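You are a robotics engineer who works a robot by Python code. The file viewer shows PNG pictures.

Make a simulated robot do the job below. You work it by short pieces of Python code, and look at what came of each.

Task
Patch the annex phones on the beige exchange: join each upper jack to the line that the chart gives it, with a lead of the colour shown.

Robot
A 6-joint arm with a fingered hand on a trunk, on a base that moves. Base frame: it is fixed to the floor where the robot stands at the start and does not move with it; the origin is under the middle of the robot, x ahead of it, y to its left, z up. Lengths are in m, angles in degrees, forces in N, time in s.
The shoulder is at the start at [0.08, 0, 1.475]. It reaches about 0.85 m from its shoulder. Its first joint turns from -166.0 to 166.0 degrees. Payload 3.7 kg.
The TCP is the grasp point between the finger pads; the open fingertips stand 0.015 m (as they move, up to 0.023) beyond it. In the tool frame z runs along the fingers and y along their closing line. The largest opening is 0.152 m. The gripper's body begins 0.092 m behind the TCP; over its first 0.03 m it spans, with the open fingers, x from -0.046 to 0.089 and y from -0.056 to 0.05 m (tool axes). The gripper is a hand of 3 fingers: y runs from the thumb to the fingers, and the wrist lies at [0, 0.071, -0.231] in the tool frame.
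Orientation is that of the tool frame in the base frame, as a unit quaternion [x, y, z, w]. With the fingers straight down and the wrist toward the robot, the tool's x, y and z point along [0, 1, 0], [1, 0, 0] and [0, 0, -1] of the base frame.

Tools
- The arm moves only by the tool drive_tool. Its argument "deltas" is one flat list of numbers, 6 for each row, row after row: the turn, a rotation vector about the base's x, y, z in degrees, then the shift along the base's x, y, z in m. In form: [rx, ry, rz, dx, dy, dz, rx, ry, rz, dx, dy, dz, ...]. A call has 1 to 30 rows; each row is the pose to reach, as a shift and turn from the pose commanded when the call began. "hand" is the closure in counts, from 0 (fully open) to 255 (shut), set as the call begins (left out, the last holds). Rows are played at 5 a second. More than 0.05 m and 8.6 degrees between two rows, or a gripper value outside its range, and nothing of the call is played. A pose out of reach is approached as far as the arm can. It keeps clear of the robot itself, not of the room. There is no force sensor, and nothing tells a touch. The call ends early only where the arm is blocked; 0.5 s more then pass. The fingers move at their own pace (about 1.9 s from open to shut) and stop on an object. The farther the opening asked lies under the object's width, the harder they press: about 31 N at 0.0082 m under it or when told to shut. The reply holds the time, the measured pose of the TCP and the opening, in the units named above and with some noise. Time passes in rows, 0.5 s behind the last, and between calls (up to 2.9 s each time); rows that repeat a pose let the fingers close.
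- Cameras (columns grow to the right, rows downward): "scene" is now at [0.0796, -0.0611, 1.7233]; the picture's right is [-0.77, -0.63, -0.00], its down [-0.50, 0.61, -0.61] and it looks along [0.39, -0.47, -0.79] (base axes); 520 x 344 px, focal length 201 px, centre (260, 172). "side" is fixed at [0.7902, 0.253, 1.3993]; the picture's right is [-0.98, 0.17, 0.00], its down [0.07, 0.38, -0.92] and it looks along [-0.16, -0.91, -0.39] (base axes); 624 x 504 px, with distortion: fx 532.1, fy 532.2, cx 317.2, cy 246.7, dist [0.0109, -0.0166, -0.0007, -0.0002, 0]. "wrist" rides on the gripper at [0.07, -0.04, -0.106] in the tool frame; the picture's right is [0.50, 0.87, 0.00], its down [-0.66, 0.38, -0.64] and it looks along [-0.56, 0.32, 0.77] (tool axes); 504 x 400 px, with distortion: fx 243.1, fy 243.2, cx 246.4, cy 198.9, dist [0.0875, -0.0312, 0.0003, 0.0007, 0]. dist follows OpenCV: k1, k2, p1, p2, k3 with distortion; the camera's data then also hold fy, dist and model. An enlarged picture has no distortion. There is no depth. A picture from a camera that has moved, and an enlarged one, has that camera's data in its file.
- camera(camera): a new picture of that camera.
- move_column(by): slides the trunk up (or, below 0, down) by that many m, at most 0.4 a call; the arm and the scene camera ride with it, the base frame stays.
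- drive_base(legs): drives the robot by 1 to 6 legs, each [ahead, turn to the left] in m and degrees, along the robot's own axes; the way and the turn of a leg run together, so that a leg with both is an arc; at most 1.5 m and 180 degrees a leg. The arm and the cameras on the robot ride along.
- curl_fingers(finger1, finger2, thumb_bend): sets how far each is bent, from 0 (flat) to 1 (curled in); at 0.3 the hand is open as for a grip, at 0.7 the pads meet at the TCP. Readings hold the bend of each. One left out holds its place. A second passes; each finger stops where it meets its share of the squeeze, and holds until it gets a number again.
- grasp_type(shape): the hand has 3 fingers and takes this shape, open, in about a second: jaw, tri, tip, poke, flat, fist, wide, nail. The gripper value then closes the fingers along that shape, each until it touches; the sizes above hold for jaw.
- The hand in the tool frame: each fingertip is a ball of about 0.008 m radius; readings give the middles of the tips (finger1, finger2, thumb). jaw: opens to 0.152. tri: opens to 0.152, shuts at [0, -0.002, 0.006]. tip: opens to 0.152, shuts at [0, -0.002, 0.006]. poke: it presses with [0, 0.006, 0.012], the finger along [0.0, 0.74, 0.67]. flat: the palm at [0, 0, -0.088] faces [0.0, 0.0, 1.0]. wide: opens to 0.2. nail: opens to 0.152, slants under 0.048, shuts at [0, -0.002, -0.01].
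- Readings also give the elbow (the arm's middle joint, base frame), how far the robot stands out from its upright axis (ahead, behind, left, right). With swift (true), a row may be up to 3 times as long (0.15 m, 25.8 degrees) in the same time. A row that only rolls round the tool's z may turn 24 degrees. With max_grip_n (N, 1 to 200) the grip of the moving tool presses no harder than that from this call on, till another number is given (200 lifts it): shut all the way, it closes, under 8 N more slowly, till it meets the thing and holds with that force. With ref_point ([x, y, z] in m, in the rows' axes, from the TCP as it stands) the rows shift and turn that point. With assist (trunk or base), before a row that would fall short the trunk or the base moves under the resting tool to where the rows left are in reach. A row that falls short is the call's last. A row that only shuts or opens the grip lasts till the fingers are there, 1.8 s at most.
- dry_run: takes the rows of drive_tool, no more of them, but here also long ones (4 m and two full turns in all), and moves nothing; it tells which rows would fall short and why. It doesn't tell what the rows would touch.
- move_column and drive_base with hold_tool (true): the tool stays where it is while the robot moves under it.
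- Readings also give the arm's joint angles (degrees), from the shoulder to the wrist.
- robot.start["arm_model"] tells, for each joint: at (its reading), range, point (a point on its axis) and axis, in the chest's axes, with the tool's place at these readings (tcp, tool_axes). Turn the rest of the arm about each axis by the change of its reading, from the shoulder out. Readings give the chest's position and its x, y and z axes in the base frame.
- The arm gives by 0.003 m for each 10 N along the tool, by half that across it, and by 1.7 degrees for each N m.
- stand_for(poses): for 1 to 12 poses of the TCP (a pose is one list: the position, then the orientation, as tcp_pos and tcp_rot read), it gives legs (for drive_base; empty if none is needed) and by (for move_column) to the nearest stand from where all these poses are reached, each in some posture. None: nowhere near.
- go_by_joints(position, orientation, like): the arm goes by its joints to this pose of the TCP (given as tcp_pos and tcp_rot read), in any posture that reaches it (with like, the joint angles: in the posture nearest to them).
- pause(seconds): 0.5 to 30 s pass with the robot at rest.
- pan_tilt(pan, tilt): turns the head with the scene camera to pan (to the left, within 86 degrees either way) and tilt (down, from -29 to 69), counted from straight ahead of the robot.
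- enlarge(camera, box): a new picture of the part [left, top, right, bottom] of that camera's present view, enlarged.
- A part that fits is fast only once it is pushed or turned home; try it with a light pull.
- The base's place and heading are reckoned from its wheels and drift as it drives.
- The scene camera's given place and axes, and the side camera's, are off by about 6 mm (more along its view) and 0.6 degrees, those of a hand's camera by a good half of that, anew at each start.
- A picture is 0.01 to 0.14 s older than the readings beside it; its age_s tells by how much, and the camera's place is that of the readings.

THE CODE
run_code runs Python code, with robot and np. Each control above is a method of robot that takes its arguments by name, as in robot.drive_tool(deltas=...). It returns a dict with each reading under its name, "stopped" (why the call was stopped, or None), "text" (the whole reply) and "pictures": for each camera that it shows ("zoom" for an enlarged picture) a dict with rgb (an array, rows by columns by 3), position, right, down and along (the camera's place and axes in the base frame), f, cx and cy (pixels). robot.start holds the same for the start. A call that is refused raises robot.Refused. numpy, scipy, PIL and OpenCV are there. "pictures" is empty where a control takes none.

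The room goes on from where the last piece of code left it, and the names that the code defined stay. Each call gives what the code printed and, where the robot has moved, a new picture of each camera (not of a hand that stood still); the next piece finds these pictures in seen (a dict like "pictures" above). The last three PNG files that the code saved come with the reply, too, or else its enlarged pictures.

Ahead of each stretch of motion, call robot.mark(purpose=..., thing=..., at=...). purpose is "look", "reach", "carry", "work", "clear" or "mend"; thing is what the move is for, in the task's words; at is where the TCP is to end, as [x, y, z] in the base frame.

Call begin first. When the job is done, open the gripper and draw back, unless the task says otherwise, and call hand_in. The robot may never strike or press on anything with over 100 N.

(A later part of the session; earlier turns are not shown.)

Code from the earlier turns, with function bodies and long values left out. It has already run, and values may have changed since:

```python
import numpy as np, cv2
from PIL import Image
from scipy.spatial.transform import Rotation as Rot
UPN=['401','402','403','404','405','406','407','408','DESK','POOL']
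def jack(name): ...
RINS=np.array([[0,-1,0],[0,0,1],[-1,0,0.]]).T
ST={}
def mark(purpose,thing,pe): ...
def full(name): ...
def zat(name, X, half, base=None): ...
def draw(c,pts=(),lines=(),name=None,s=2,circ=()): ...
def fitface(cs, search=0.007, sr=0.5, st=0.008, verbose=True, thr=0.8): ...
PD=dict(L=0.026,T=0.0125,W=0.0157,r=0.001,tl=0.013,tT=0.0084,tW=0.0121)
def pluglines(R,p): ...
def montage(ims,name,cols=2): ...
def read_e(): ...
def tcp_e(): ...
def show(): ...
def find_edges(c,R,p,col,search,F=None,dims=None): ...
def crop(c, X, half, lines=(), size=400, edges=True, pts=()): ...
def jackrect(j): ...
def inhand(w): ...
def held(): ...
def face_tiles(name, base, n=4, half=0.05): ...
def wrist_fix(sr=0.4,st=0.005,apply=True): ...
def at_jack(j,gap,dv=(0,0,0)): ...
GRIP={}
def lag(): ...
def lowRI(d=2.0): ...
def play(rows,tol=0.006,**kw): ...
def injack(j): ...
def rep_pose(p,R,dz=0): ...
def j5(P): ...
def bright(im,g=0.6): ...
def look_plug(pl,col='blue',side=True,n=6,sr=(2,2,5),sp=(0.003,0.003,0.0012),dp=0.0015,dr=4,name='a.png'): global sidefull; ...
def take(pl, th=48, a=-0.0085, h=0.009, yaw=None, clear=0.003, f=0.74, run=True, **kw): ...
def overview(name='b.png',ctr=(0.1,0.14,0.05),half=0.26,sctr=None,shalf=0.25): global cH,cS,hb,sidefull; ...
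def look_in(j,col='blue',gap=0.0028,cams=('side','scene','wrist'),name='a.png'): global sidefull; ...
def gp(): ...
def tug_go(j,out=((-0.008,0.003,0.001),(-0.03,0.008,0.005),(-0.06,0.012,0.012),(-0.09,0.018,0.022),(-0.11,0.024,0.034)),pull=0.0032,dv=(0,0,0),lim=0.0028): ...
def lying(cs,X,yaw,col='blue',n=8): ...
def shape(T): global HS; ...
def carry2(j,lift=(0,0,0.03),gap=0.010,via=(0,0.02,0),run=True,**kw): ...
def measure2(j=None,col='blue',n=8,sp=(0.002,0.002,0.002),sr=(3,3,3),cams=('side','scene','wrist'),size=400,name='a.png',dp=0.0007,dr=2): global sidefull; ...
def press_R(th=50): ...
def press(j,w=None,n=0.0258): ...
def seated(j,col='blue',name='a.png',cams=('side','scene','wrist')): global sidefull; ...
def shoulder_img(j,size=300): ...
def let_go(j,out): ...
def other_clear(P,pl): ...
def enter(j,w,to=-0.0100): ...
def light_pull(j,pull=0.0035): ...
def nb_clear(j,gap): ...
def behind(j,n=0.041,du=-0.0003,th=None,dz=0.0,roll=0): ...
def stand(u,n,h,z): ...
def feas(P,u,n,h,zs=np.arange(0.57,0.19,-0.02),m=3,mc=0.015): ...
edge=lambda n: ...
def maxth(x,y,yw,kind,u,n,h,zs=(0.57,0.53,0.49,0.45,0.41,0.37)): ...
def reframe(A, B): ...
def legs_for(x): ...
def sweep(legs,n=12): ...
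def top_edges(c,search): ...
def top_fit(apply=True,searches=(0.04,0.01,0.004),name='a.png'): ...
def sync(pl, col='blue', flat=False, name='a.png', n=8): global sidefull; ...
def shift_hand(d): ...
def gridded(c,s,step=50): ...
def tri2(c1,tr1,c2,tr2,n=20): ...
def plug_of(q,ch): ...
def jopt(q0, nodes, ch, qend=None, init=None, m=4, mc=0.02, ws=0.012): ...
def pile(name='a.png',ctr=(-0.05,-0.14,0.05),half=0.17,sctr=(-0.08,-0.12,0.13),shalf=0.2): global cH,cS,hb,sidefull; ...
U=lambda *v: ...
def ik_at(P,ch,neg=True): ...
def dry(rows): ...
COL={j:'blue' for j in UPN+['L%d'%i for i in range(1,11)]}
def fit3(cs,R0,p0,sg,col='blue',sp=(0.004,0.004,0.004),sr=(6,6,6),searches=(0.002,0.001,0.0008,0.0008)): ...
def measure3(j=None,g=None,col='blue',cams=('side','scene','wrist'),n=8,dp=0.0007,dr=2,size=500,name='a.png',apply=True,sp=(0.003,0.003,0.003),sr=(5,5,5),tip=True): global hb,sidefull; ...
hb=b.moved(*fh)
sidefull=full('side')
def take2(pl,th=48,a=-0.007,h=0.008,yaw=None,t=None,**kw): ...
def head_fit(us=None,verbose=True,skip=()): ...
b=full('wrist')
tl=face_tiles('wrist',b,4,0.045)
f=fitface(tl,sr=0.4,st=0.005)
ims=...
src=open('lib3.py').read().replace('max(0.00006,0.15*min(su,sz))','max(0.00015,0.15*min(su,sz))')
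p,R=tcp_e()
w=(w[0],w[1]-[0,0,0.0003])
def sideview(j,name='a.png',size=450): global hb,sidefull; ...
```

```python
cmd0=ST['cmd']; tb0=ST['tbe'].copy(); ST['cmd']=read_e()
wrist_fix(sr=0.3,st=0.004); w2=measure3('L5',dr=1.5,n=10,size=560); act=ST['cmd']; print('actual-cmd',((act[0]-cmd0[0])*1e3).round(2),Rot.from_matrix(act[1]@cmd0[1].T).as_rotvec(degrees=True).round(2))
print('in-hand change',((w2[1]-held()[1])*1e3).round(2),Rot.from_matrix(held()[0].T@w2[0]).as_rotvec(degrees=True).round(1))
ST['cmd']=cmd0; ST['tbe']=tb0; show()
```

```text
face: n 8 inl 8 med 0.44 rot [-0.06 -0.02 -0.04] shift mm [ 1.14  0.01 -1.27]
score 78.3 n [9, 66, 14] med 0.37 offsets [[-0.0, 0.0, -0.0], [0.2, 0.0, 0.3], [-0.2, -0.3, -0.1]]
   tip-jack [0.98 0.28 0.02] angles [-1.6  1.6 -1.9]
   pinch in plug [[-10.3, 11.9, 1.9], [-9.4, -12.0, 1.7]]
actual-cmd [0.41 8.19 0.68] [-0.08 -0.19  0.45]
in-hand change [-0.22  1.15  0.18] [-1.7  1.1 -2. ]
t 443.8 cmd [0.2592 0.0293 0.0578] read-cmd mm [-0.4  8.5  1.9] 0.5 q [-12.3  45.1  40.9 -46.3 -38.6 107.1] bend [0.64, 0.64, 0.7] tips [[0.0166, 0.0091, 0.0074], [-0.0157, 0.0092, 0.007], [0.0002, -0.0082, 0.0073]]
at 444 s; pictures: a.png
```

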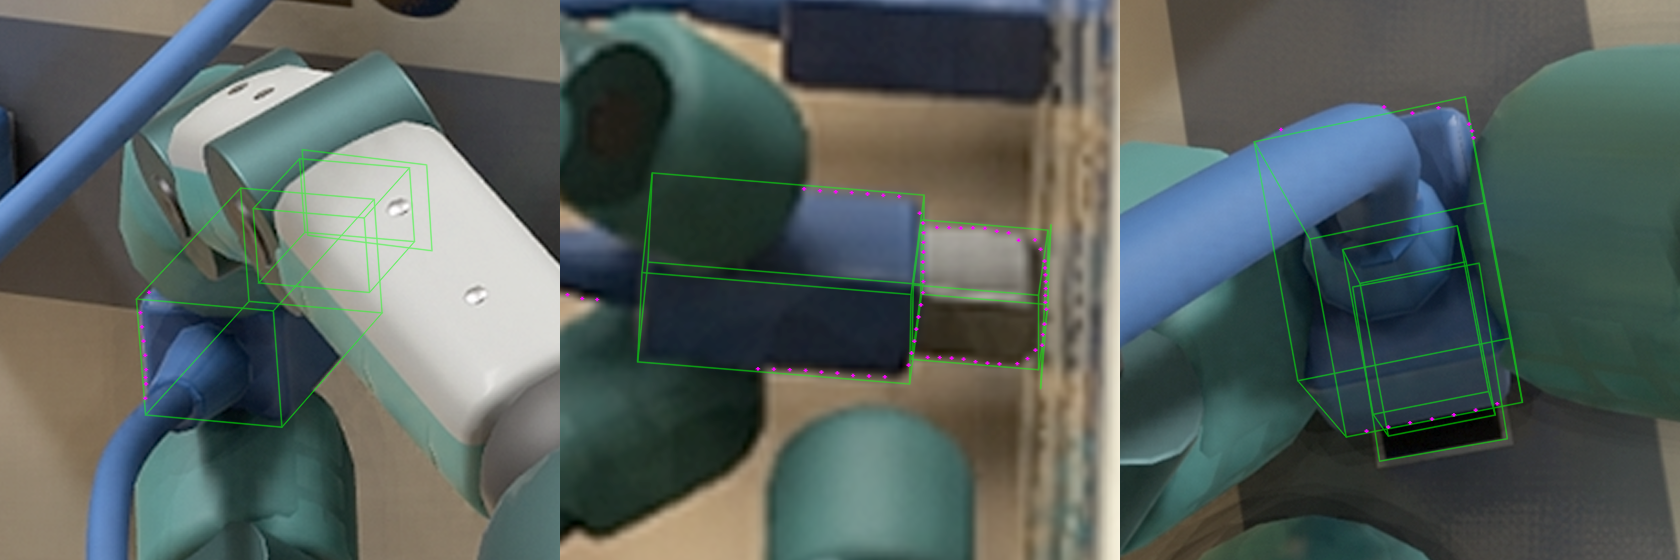

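```python
mark('mend','blue lead at jack L5',at_jack('L5',-0.007)[0])
play([at_jack('L5',-0.003),at_jack('L5',0.0005,(-0.0005,0,0)),at_jack('L5',0.0016,(-0.0009,0,0))],tol=0.012); lag()
wrist_fix(sr=0.2,st=0.003); w=measure3('L5',dr=1.5,n=10,size=560)
```

```text
lag mm [-0.1  1.9 -0.4] rot [ 0.  -0.1  0. ] tips [[0.0154, 0.0096, 0.0081], [-0.0157, 0.0092, 0.007], [0.0002, -0.0082, 0.0073]]
face: n 10 inl 10 med 0.36 rot [ 0.03 -0.08 -0.07] shift mm [0.52 0.77 0.26]
score 79.3 n [13, 65, 27] med 0.63 offsets [[0.2, 0.1, 0.0], [-0.1, 0.4, -0.0], [-1.4, -1.6, 0.0]]
   tip-jack [-3.37  2.86  2.04] angles [-0.  -3.9  2.9]
   pinch in plug [[-6.7, 12.0, 3.2], [-9.2, -11.3, 3.5]]
at 445 s; pictures: scene, wrist, side, a.png
```

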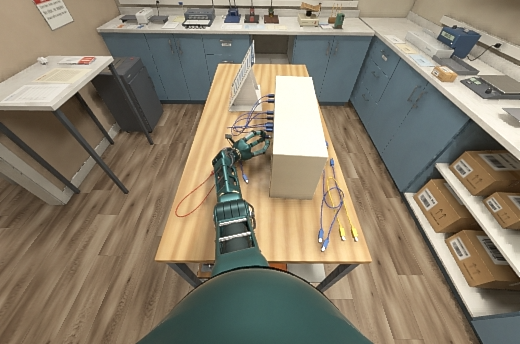

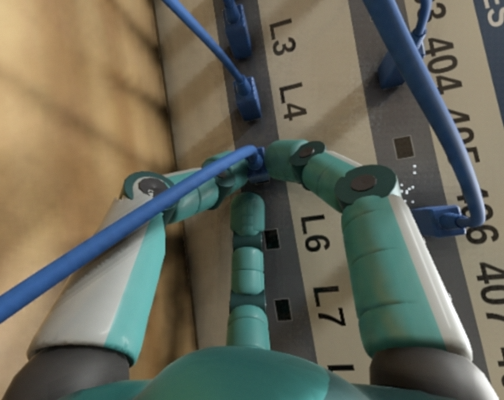

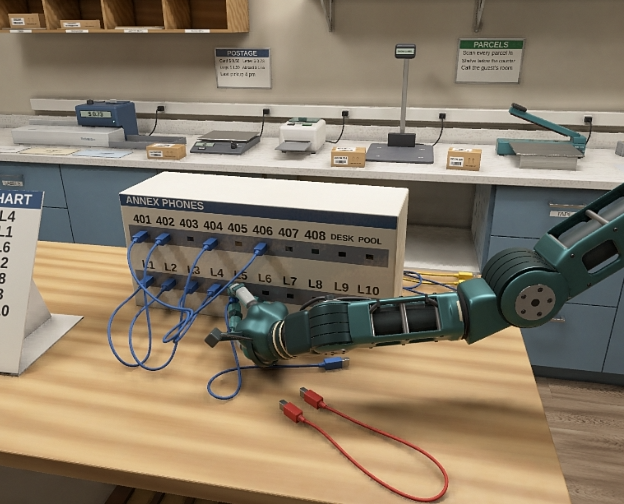

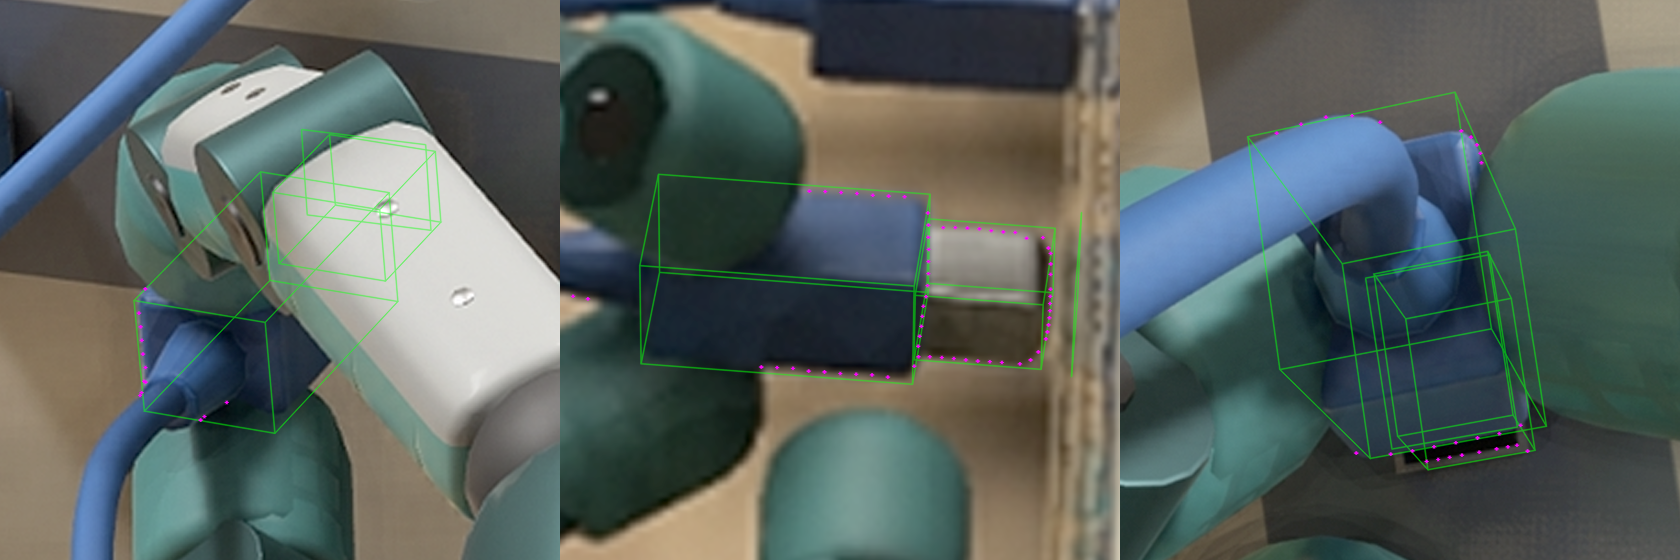

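```python
_fe=find_edges
def find_edges(c,R,p,col,search,F=None,dims=None):
    near=np.linalg.norm(c.t-p)<0.3; old=ST.get('usetip',True)
    if near and GRIP['kind']=='B4' and ST.get('notipB4',True): ST['usetip']=False
    out=_fe(c,R,p,col,search,F,dims); ST['usetip']=old; return out
wrist_fix(sr=0.2,st=0.003); w=measure3('L5',dr=0.7,dp=0.0004,n=6,size=620,sp=(0.002,0.001,0.001),sr=(2,2,2))
c=zat('wrist',w[1],0.02); Image.fromarray(bright(crop(c,w[1],0.015,size=800,edges=False),0.55)).save('b.png')
```

```text
face: n 10 inl 10 med 0.38 rot [-0.01 -0.   -0.03] shift mm [ 1.56  1.63 -0.07]
score 75.4 n [9, 65, 12] med 0.43 offsets [[-0.0, 0.0, -0.1], [0.1, 0.1, 0.2], [-0.0, -0.6, 0.0]]
   tip-jack [-0.78  2.48 -0.14] angles [-1.9  0.3 -1.5]
   pinch in plug [[-9.2, 11.4, 2.3], [-9.9, -12.0, 1.6]]
at 445 s; pictures: a.png, b.png
```

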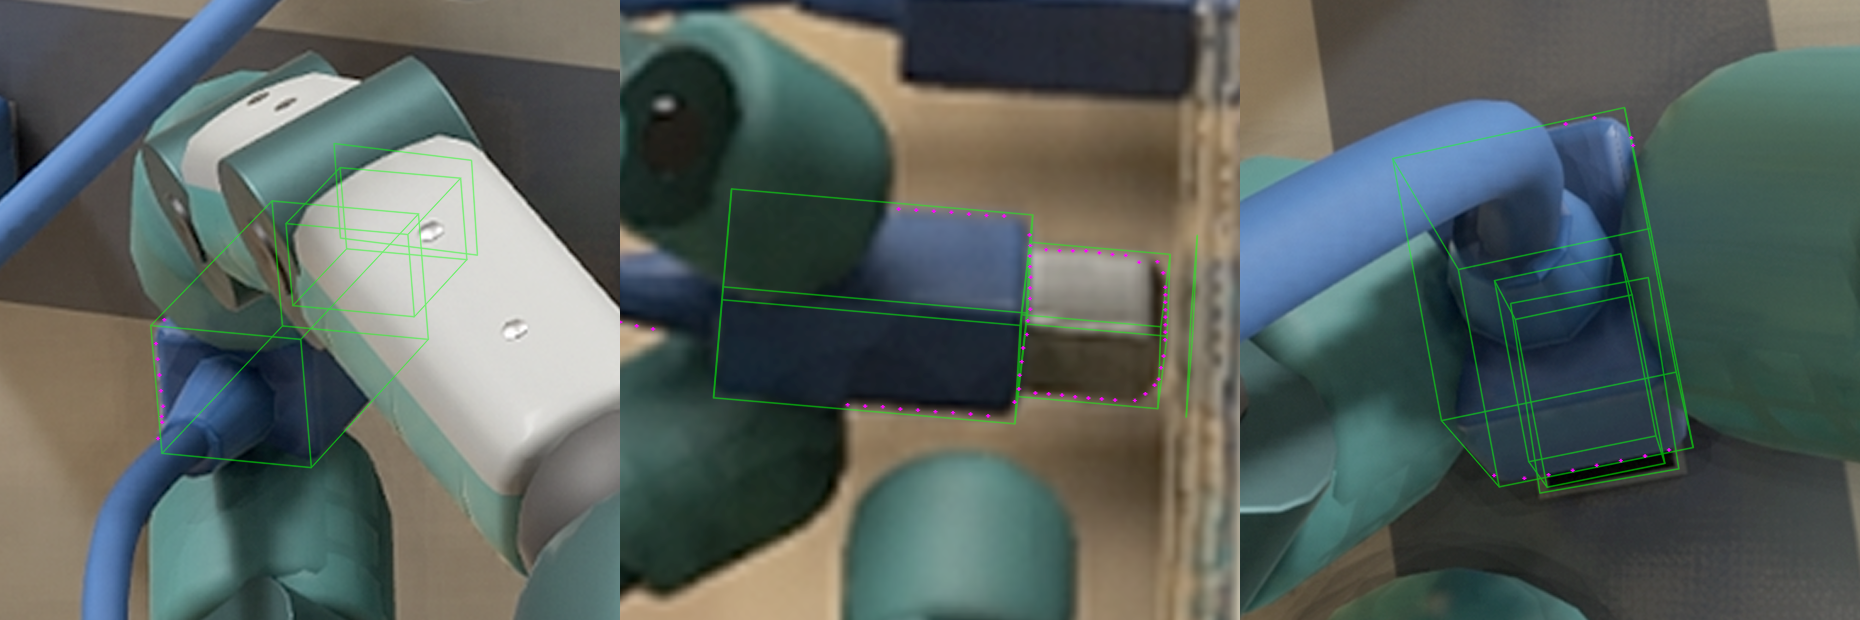

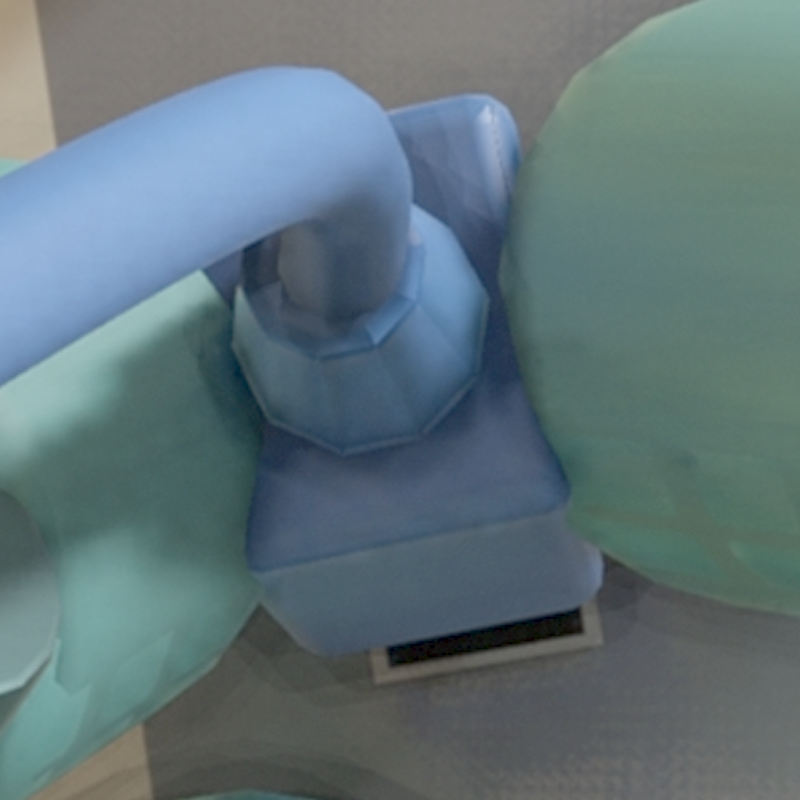

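```python
inhand(w); ST['RI']=lowRI(0.5)
play([at_jack('L5',0.0018,(-0.0007,0,0.0002)),at_jack('L5',0.0003,(-0.0007,0,0.0002))]); lag()
cmd0=ST['cmd']; wrist_fix(sr=0.2,st=0.003); w=measure3('L5',dr=0.7,dp=0.0004,n=6,size=560,sp=(0.002,0.001,0.001),sr=(2,2,2))
```

```text
lag mm [0.3 1.9 1.3] rot [0.  0.2 0. ] tips [[0.0154, 0.0096, 0.0081], [-0.0157, 0.0092, 0.007], [0.0002, -0.0082, 0.0073]]
face: n 9 inl 9 med 0.61 rot [ 0.03  0.21 -0.07] shift mm [0.27 2.04 0.93]
score 72.2 n [8, 65, 13] med 0.34 offsets [[-0.1, 0.1, -0.2], [0.4, -0.2, 0.5], [-0.3, -0.2, 0.4]]
   tip-jack [-0.98  1.34  1.95] angles [-1.1 -0.5  0.8]
   pinch in plug [[-9.8, 11.2, 2.7], [-10.8, -12.1, 1.7]]
at 445 s; pictures: scene, wrist, side, a.png
```

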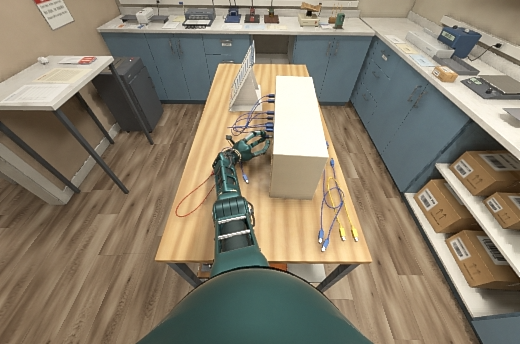

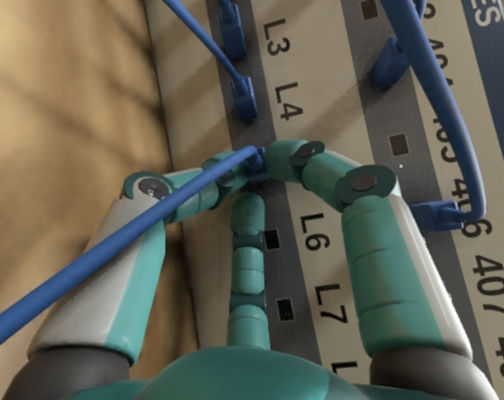

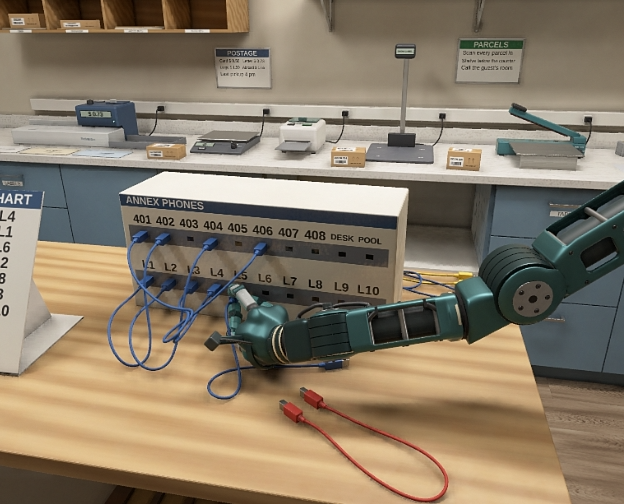

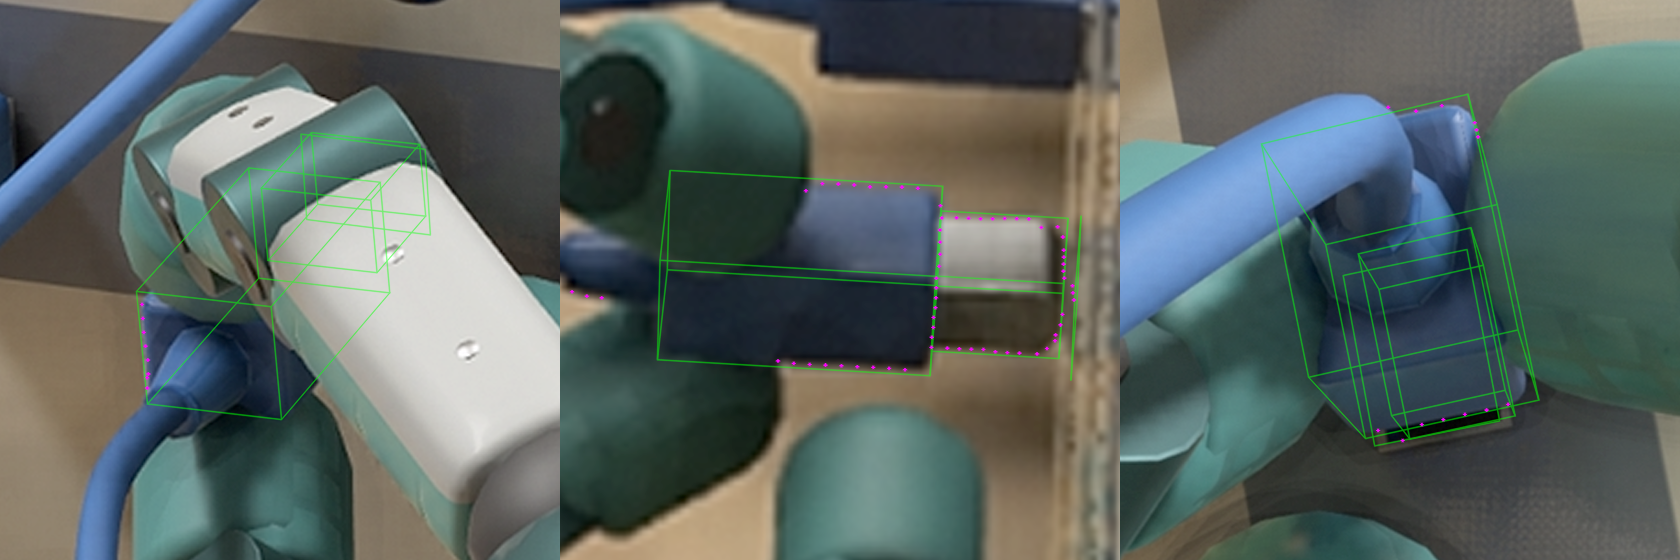

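```python
w=(w[0],w[1]+[0.0002,0,-0.0005]); inhand(w)
mark('work','blue lead into jack L5',at_jack('L5',-0.007)[0])
p,R=tcp_e(); e=jack('L5')-(w[1]+w[0][:,0]*(PD['L']/2+PD['tl'])); print(e*1e3)
play([(p+[e[0],-0.0004,e[2]],R),(p+[e[0],-0.0015,e[2]],R),(p+[e[0],e[1]-0.003,e[2]],R)]); lag()
def peek(j,size=520,**kw):
    # measure without touching the commanded pose
    cmd0=ST['cmd']; tb0=ST['tbe'].copy(); ST['cmd']=(cmd0[0]+[0,read_e()[0][1]-cmd0[0][1],0],cmd0[1])
    wrist_fix(sr=0.25,st=0.003); w=measure3(j,dr=0.7,dp=0.0004,n=6,size=size,sp=(0.002,0.001,0.001),sr=(2,2,2),tip=False,**kw)
    print('   actual-cmd',((ST['cmd'][0]-cmd0[0])*1e3).round(2)); ST['act']=ST['cmd']; ST['cmd']=cmd0; ST['tbe']=tb0; return w
w=peek('L5')
```

```text
[ 0.7813 -1.3428 -1.4515]
lag mm [-0.3 -0.  -0.9] rot [-0.1  0.   0.2] tips [[0.0168, 0.0098, 0.0075], [-0.0157, 0.0092, 0.007], [0.0002, -0.0082, 0.0073]]
face: n 9 inl 9 med 0.56 rot [ 0.08 -0.02 -0.02] shift mm [0.91 0.83 0.23]
score 47.3 n [10, 34, 12] med 0.42 offsets [[0.0, 0.0, -0.0], [0.1, 0.0, 0.1], [-0.2, -0.4, -0.0]]
   tip-jack [-0.76 -1.68  0.82] angles [-0.  -2.   1.4]
   pinch in plug [[-9.7, 12.5, 2.0], [-10.0, -12.0, 1.6]]
   actual-cmd [0.67 0.4  0.03]
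at 446 s; pictures: scene, wrist, side, a.png
```

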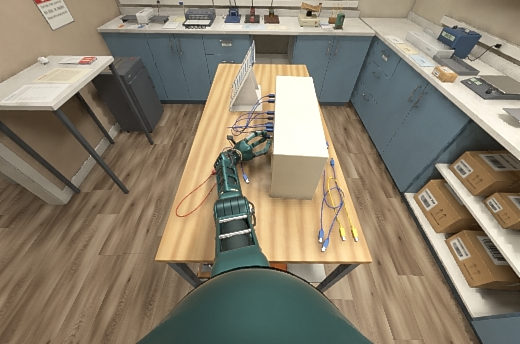

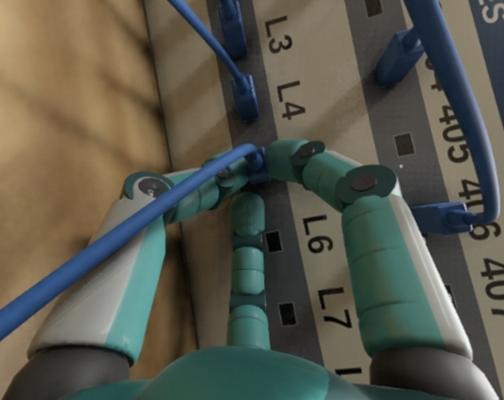

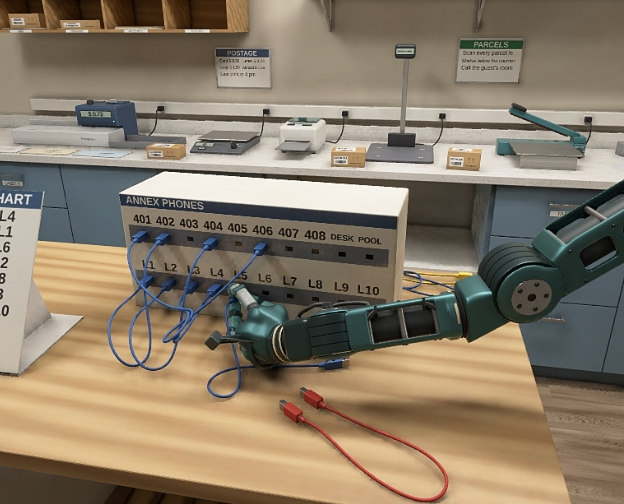

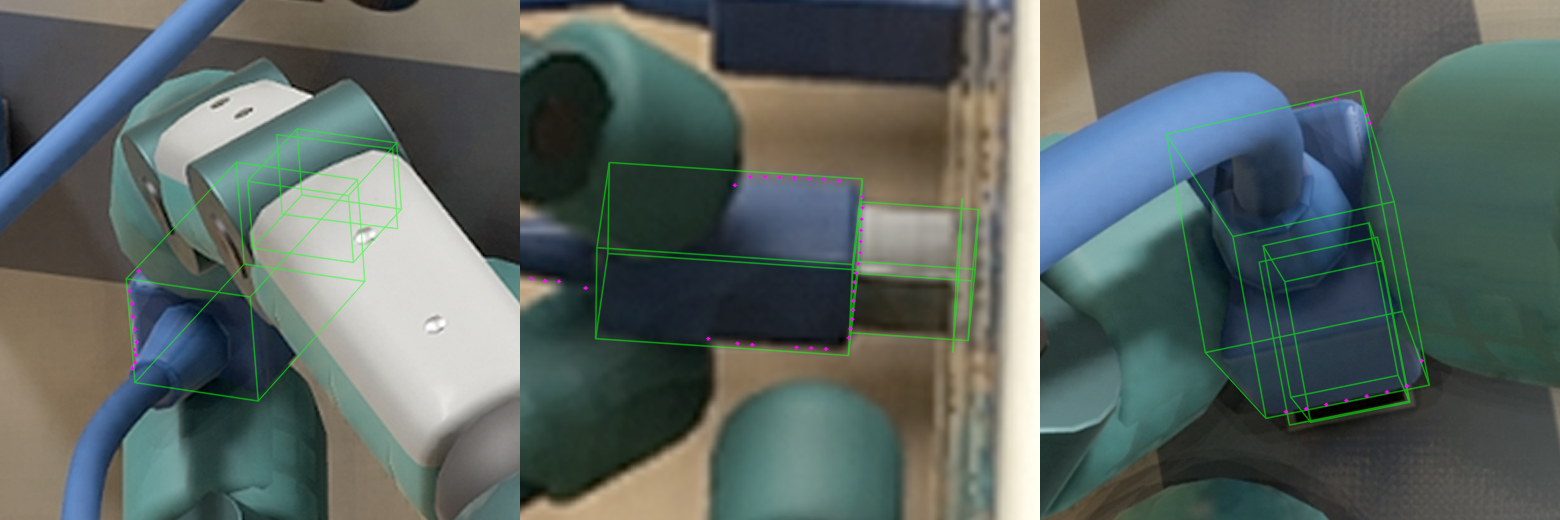

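```python
p,R=tcp_e(); play([(p+[-0.0004,-0.0025,0],R),(p+[-0.0008,-0.0055,0],R),(p+[-0.0009,-0.008,0],R)],tol=0.012); lag()
w=peek('L5')
```

```text
lag mm [-0.7  2.1 -1.5] rot [-0.1 -0.   0.2] tips [[0.0168, 0.0098, 0.0075], [-0.0157, 0.0092, 0.007], [0.0002, -0.0082, 0.0073]]
face: n 10 inl 10 med 0.65 rot [-0.16 -0.06  0.11] shift mm [ 0.74  1.65 -0.89]
score 43.1 n [12, 24, 16] med 0.4 offsets [[0.1, 0.0, -0.0], [0.0, 0.3, 0.1], [-0.1, -1.0, -0.1]]
   tip-jack [-0.65 -6.28  0.53] angles [ 0.  -0.4  1.9]
   pinch in plug [[-8.7, 12.5, 1.8], [-9.1, -12.0, 1.4]]
   actual-cmd [ 0.85  2.74 -0.59]
at 447 s; pictures: scene, wrist, side, a.png
```

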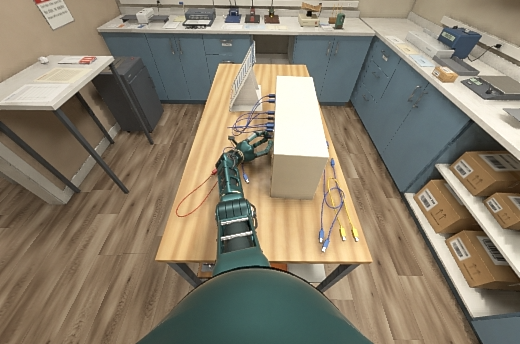

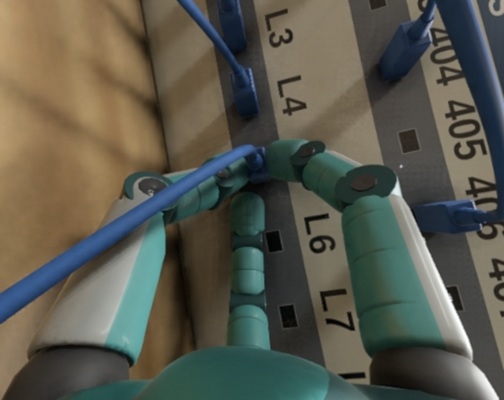

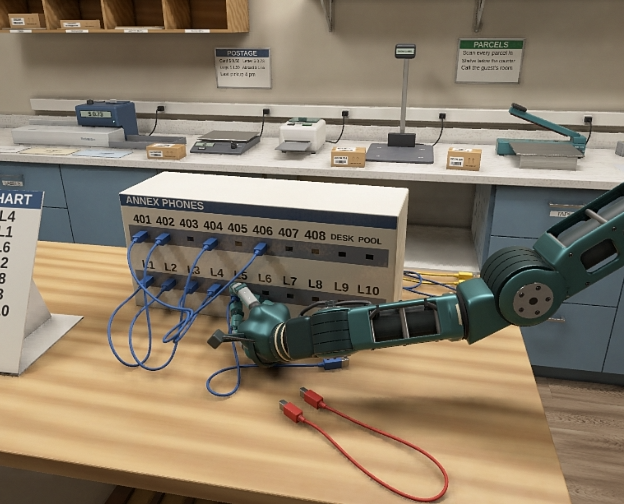

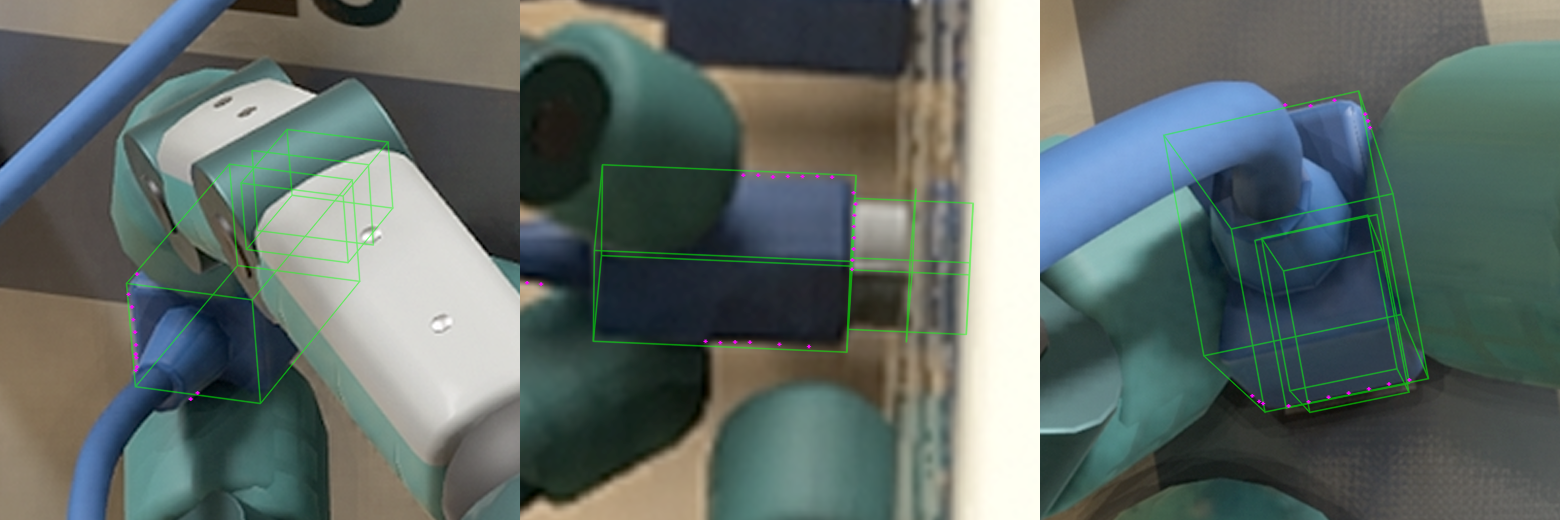

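```python
p,R=tcp_e(); play([(p+[-0.0002,-0.002,0.0007],R)],tol=0.012); lag()
print(rep_pose(jack('L5')+[0,0.041,0]-press_R(48)@gp(),press_R(48)), 'now th',np.degrees(np.arcsin(-R[1,2])))
behind('L5')
wrist_fix(sr=0.2,st=0.003)
def look3(j,gap=0.0055,**kw):
    g=(RINS,jack(j)+[0,PD['L']/2+gap,0]); w=measure3(j,g,col=COL[j],dr=1.5,dp=0.0006,n=6,sp=(0.003,0.001,0.001),sr=(2,3,3),tip=False,**kw)
    print('   shoulder gap',round(1e3*(w[1][1]-PD['L']/2),2),'rear-jack',((w[1]-w[0][:,0]*PD['L']/2-jack(j))*1e3).round(1)); return w
w=look3('L5')
```

```text
lag mm [ 0.5  3.3 -1.3] rot [-0.2 -0.1  0.5] tips [[0.0168, 0.0098, 0.0075], [-0.0157, 0.0092, 0.007], [0.0002, -0.0082, 0.0073]]
('no', None, [14, 17, 284, 28, 7]) now th 45.69917890226806
back mm [ 3.9 14.5  2.8] turn [0. 0. 0.]
lag mm [-0.5 -0.8 -1.5] rot [-0.  -0.   0.1] tips [[0.0216, 0.0121, 0.0068], [-0.0169, 0.0105, 0.0062], [0.0001, -0.0132, 0.0064]]
face: n 11 inl 11 med 0.38 rot [-0.03  0.04 -0.01] shift mm [ 0.16 -1.02 -1.12]
score 84.8 n [12, 45, 45] med 0.5 offsets [[0.0, 0.0, 0.0], [0.0, 0.3, 0.0], [-0.1, -0.8, -0.1]]
   tip-jack [-0.71 -6.73  0.5 ] angles [ 0.3 -0.5  2. ]
   pinch in plug [[-21.2, 20.7, -1.8], [-22.9, -12.5, -3.1]]
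   shoulder gap 5.96 rear-jack [-0.4 33.3 -0.5]
at 451 s; pictures: scene, wrist, side, a.png
```

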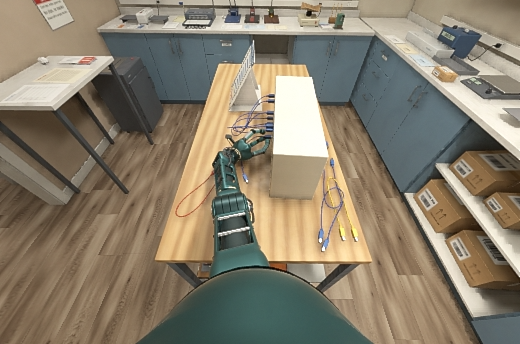

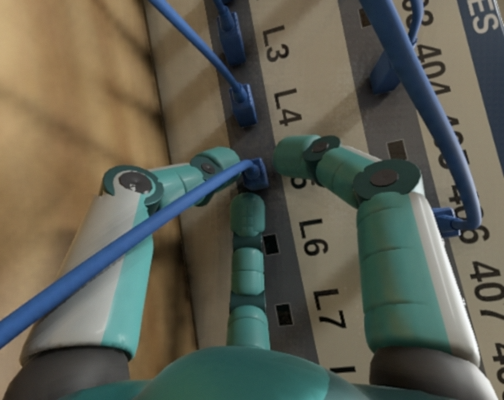

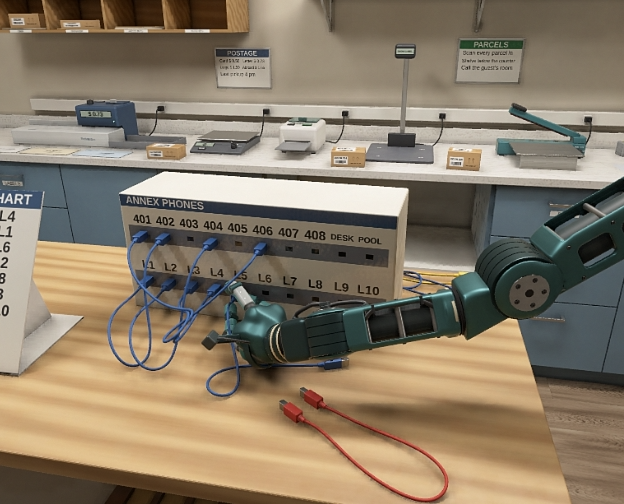

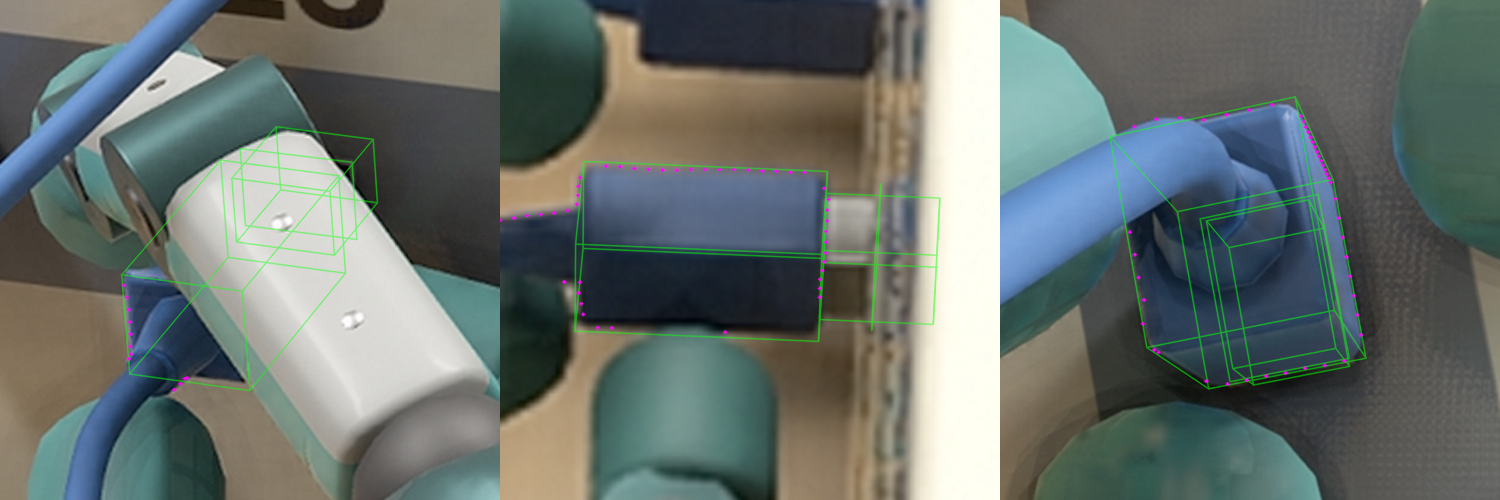

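```python
press('L5',w)
def homecheck(j,size=480):
    cmd0=ST['cmd']; tb0=ST['tbe'].copy(); ST['cmd']=(cmd0[0]+[0,read_e()[0][1]-cmd0[0][1],0],cmd0[1])
    wrist_fix(sr=0.3,st=0.003); w=look3(j,0.0005,size=size); ST['act']=ST['cmd']; print('   actual-cmd',((ST['cmd'][0]-cmd0[0])*1e3).round(2)); ST['cmd']=cmd0; ST['tbe']=tb0; return w
w=homecheck('L5')
```

```text
lag mm [0.5 1.5 0.8] rot [-0.  -0.1  0.2] tips [[0.0103, 0.0062, 0.0061], [-0.0169, 0.0105, 0.0062], [-0.0001, -0.0086, 0.0064]]
ok qmin [-13.  46.  33. -56. -37. 113.] qmax [-12.  48.  37. -53. -36. 117.] end [-12.  47.  36. -53. -37. 113.] jump 1.8 {'table': 14, 'exch': 1, 'chart': 286, 'plugs': 30}
lag mm [-0.5  8.   0.3] rot [-0.2 -0.1  0.8] tips [[0.0103, 0.0062, 0.0061], [-0.0169, 0.0105, 0.0062], [-0.0001, -0.0086, 0.0064]]
face: n 8 inl 8 med 0.59 rot [ 0.09 -0.1   0.43] shift mm [0.06 0.71 1.26]
score 30.6 n [23, 11] med 0.2 offsets [[-0.0, -0.0, 0.0], [0.0, -0.0, 0.1], [0.0, 0.0, -0.2]]
   tip-jack [ -0.39 -12.47   1.18] angles [0.  1.  2.3]
   pinch in plug [[-20.0, 11.0, 0.7], [-21.8, -6.8, -1.6]]
   shoulder gap 0.21 rear-jack [-1.1 27.5 -0.1]
   actual-cmd [1.08 8.88 0.88]
at 453 s; pictures: scene, wrist, side, a.png
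```

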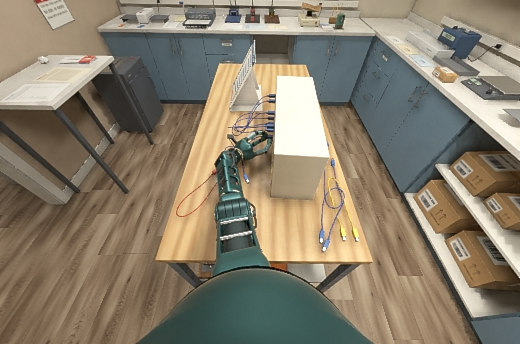

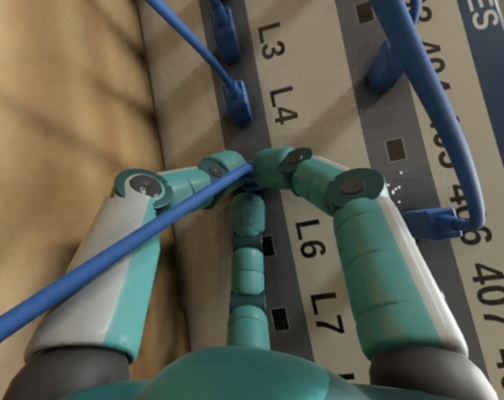

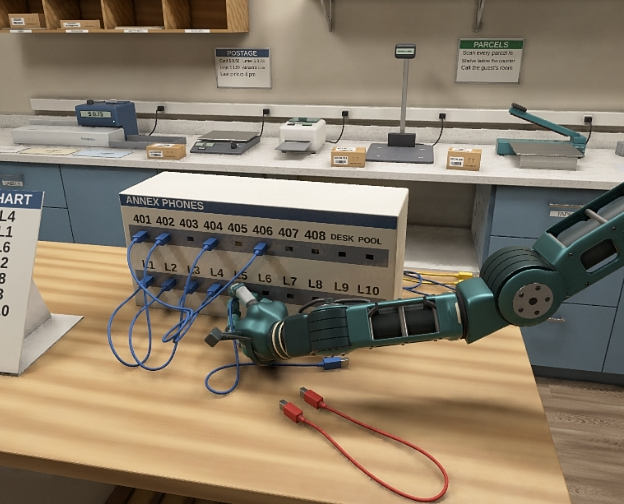

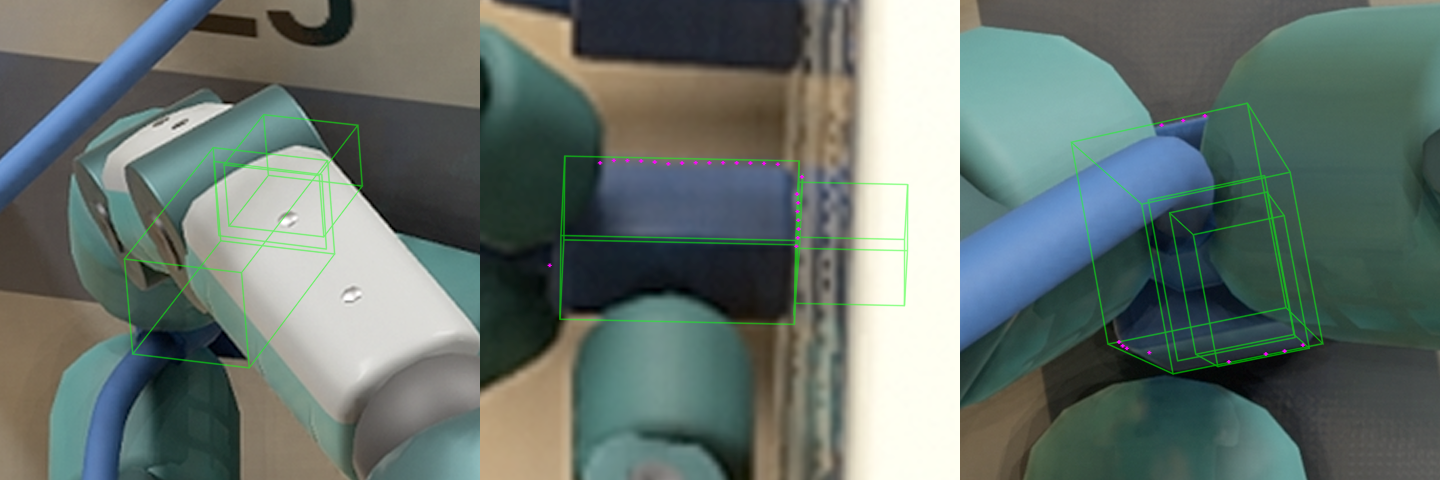

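```python
light_pull('L5',0.0028); w=homecheck('L5')
if w[1][1]-PD['L']/2<0.0008:
    print([rep_pose(tcp_e()[0]+x,tcp_e()[1]) for x in ((-0.06,0.012,0.008),(-0.085,0.016,0.018),(-0.10,0.02,0.04))])
    let_go('L5',((-0.008,0.003,0.001),(-0.03,0.008,0.004),(-0.06,0.012,0.008),(-0.085,0.016,0.018),(-0.10,0.02,0.04)))
    pile('b.png',ctr=(0.12,0.12,0.03),half=0.17,sctr=(0.14,0.1,0.05),shalf=0.17)
```

```text
lag mm [-1.4 -1.4  1.6] rot [-0.   0.  -0.2] tips [[0.0103, 0.0062, 0.0061], [-0.0169, 0.0105, 0.0062], [-0.0001, -0.0086, 0.0064]]
face: n 10 inl 10 med 0.22 rot [-0.1   0.01 -0.09] shift mm [0.48 0.87 0.12]
score 29.1 n [23, 10] med 0.29 offsets [[0.0, -0.0, -0.0], [0.1, -0.1, 0.1], [-0.1, 0.2, -0.4]]
   tip-jack [ -0.64 -12.51   1.27] angles [-1.8  0.4  2.5]
   pinch in plug [[-21.5, 10.1, 1.1], [-23.3, -7.6, -1.7]]
   shoulder gap 0.17 rear-jack [-0.9 27.5 -0.1]
   actual-cmd [ 0.2  -0.38 -0.05]
[('OK', [-17, 33, 65, 135, 50, -78], [23, 24, 346, 50, 43]), ('OK', [-18, 29, 74, 137, 55, -82], [30, 28, 372, 56, 56]), ('OK', [-19, 27, 82, -41, -60, 94], [34, 32, 390, 54, 53])]
at 457 s; pictures: scene, wrist, side, a.png, b.png
```

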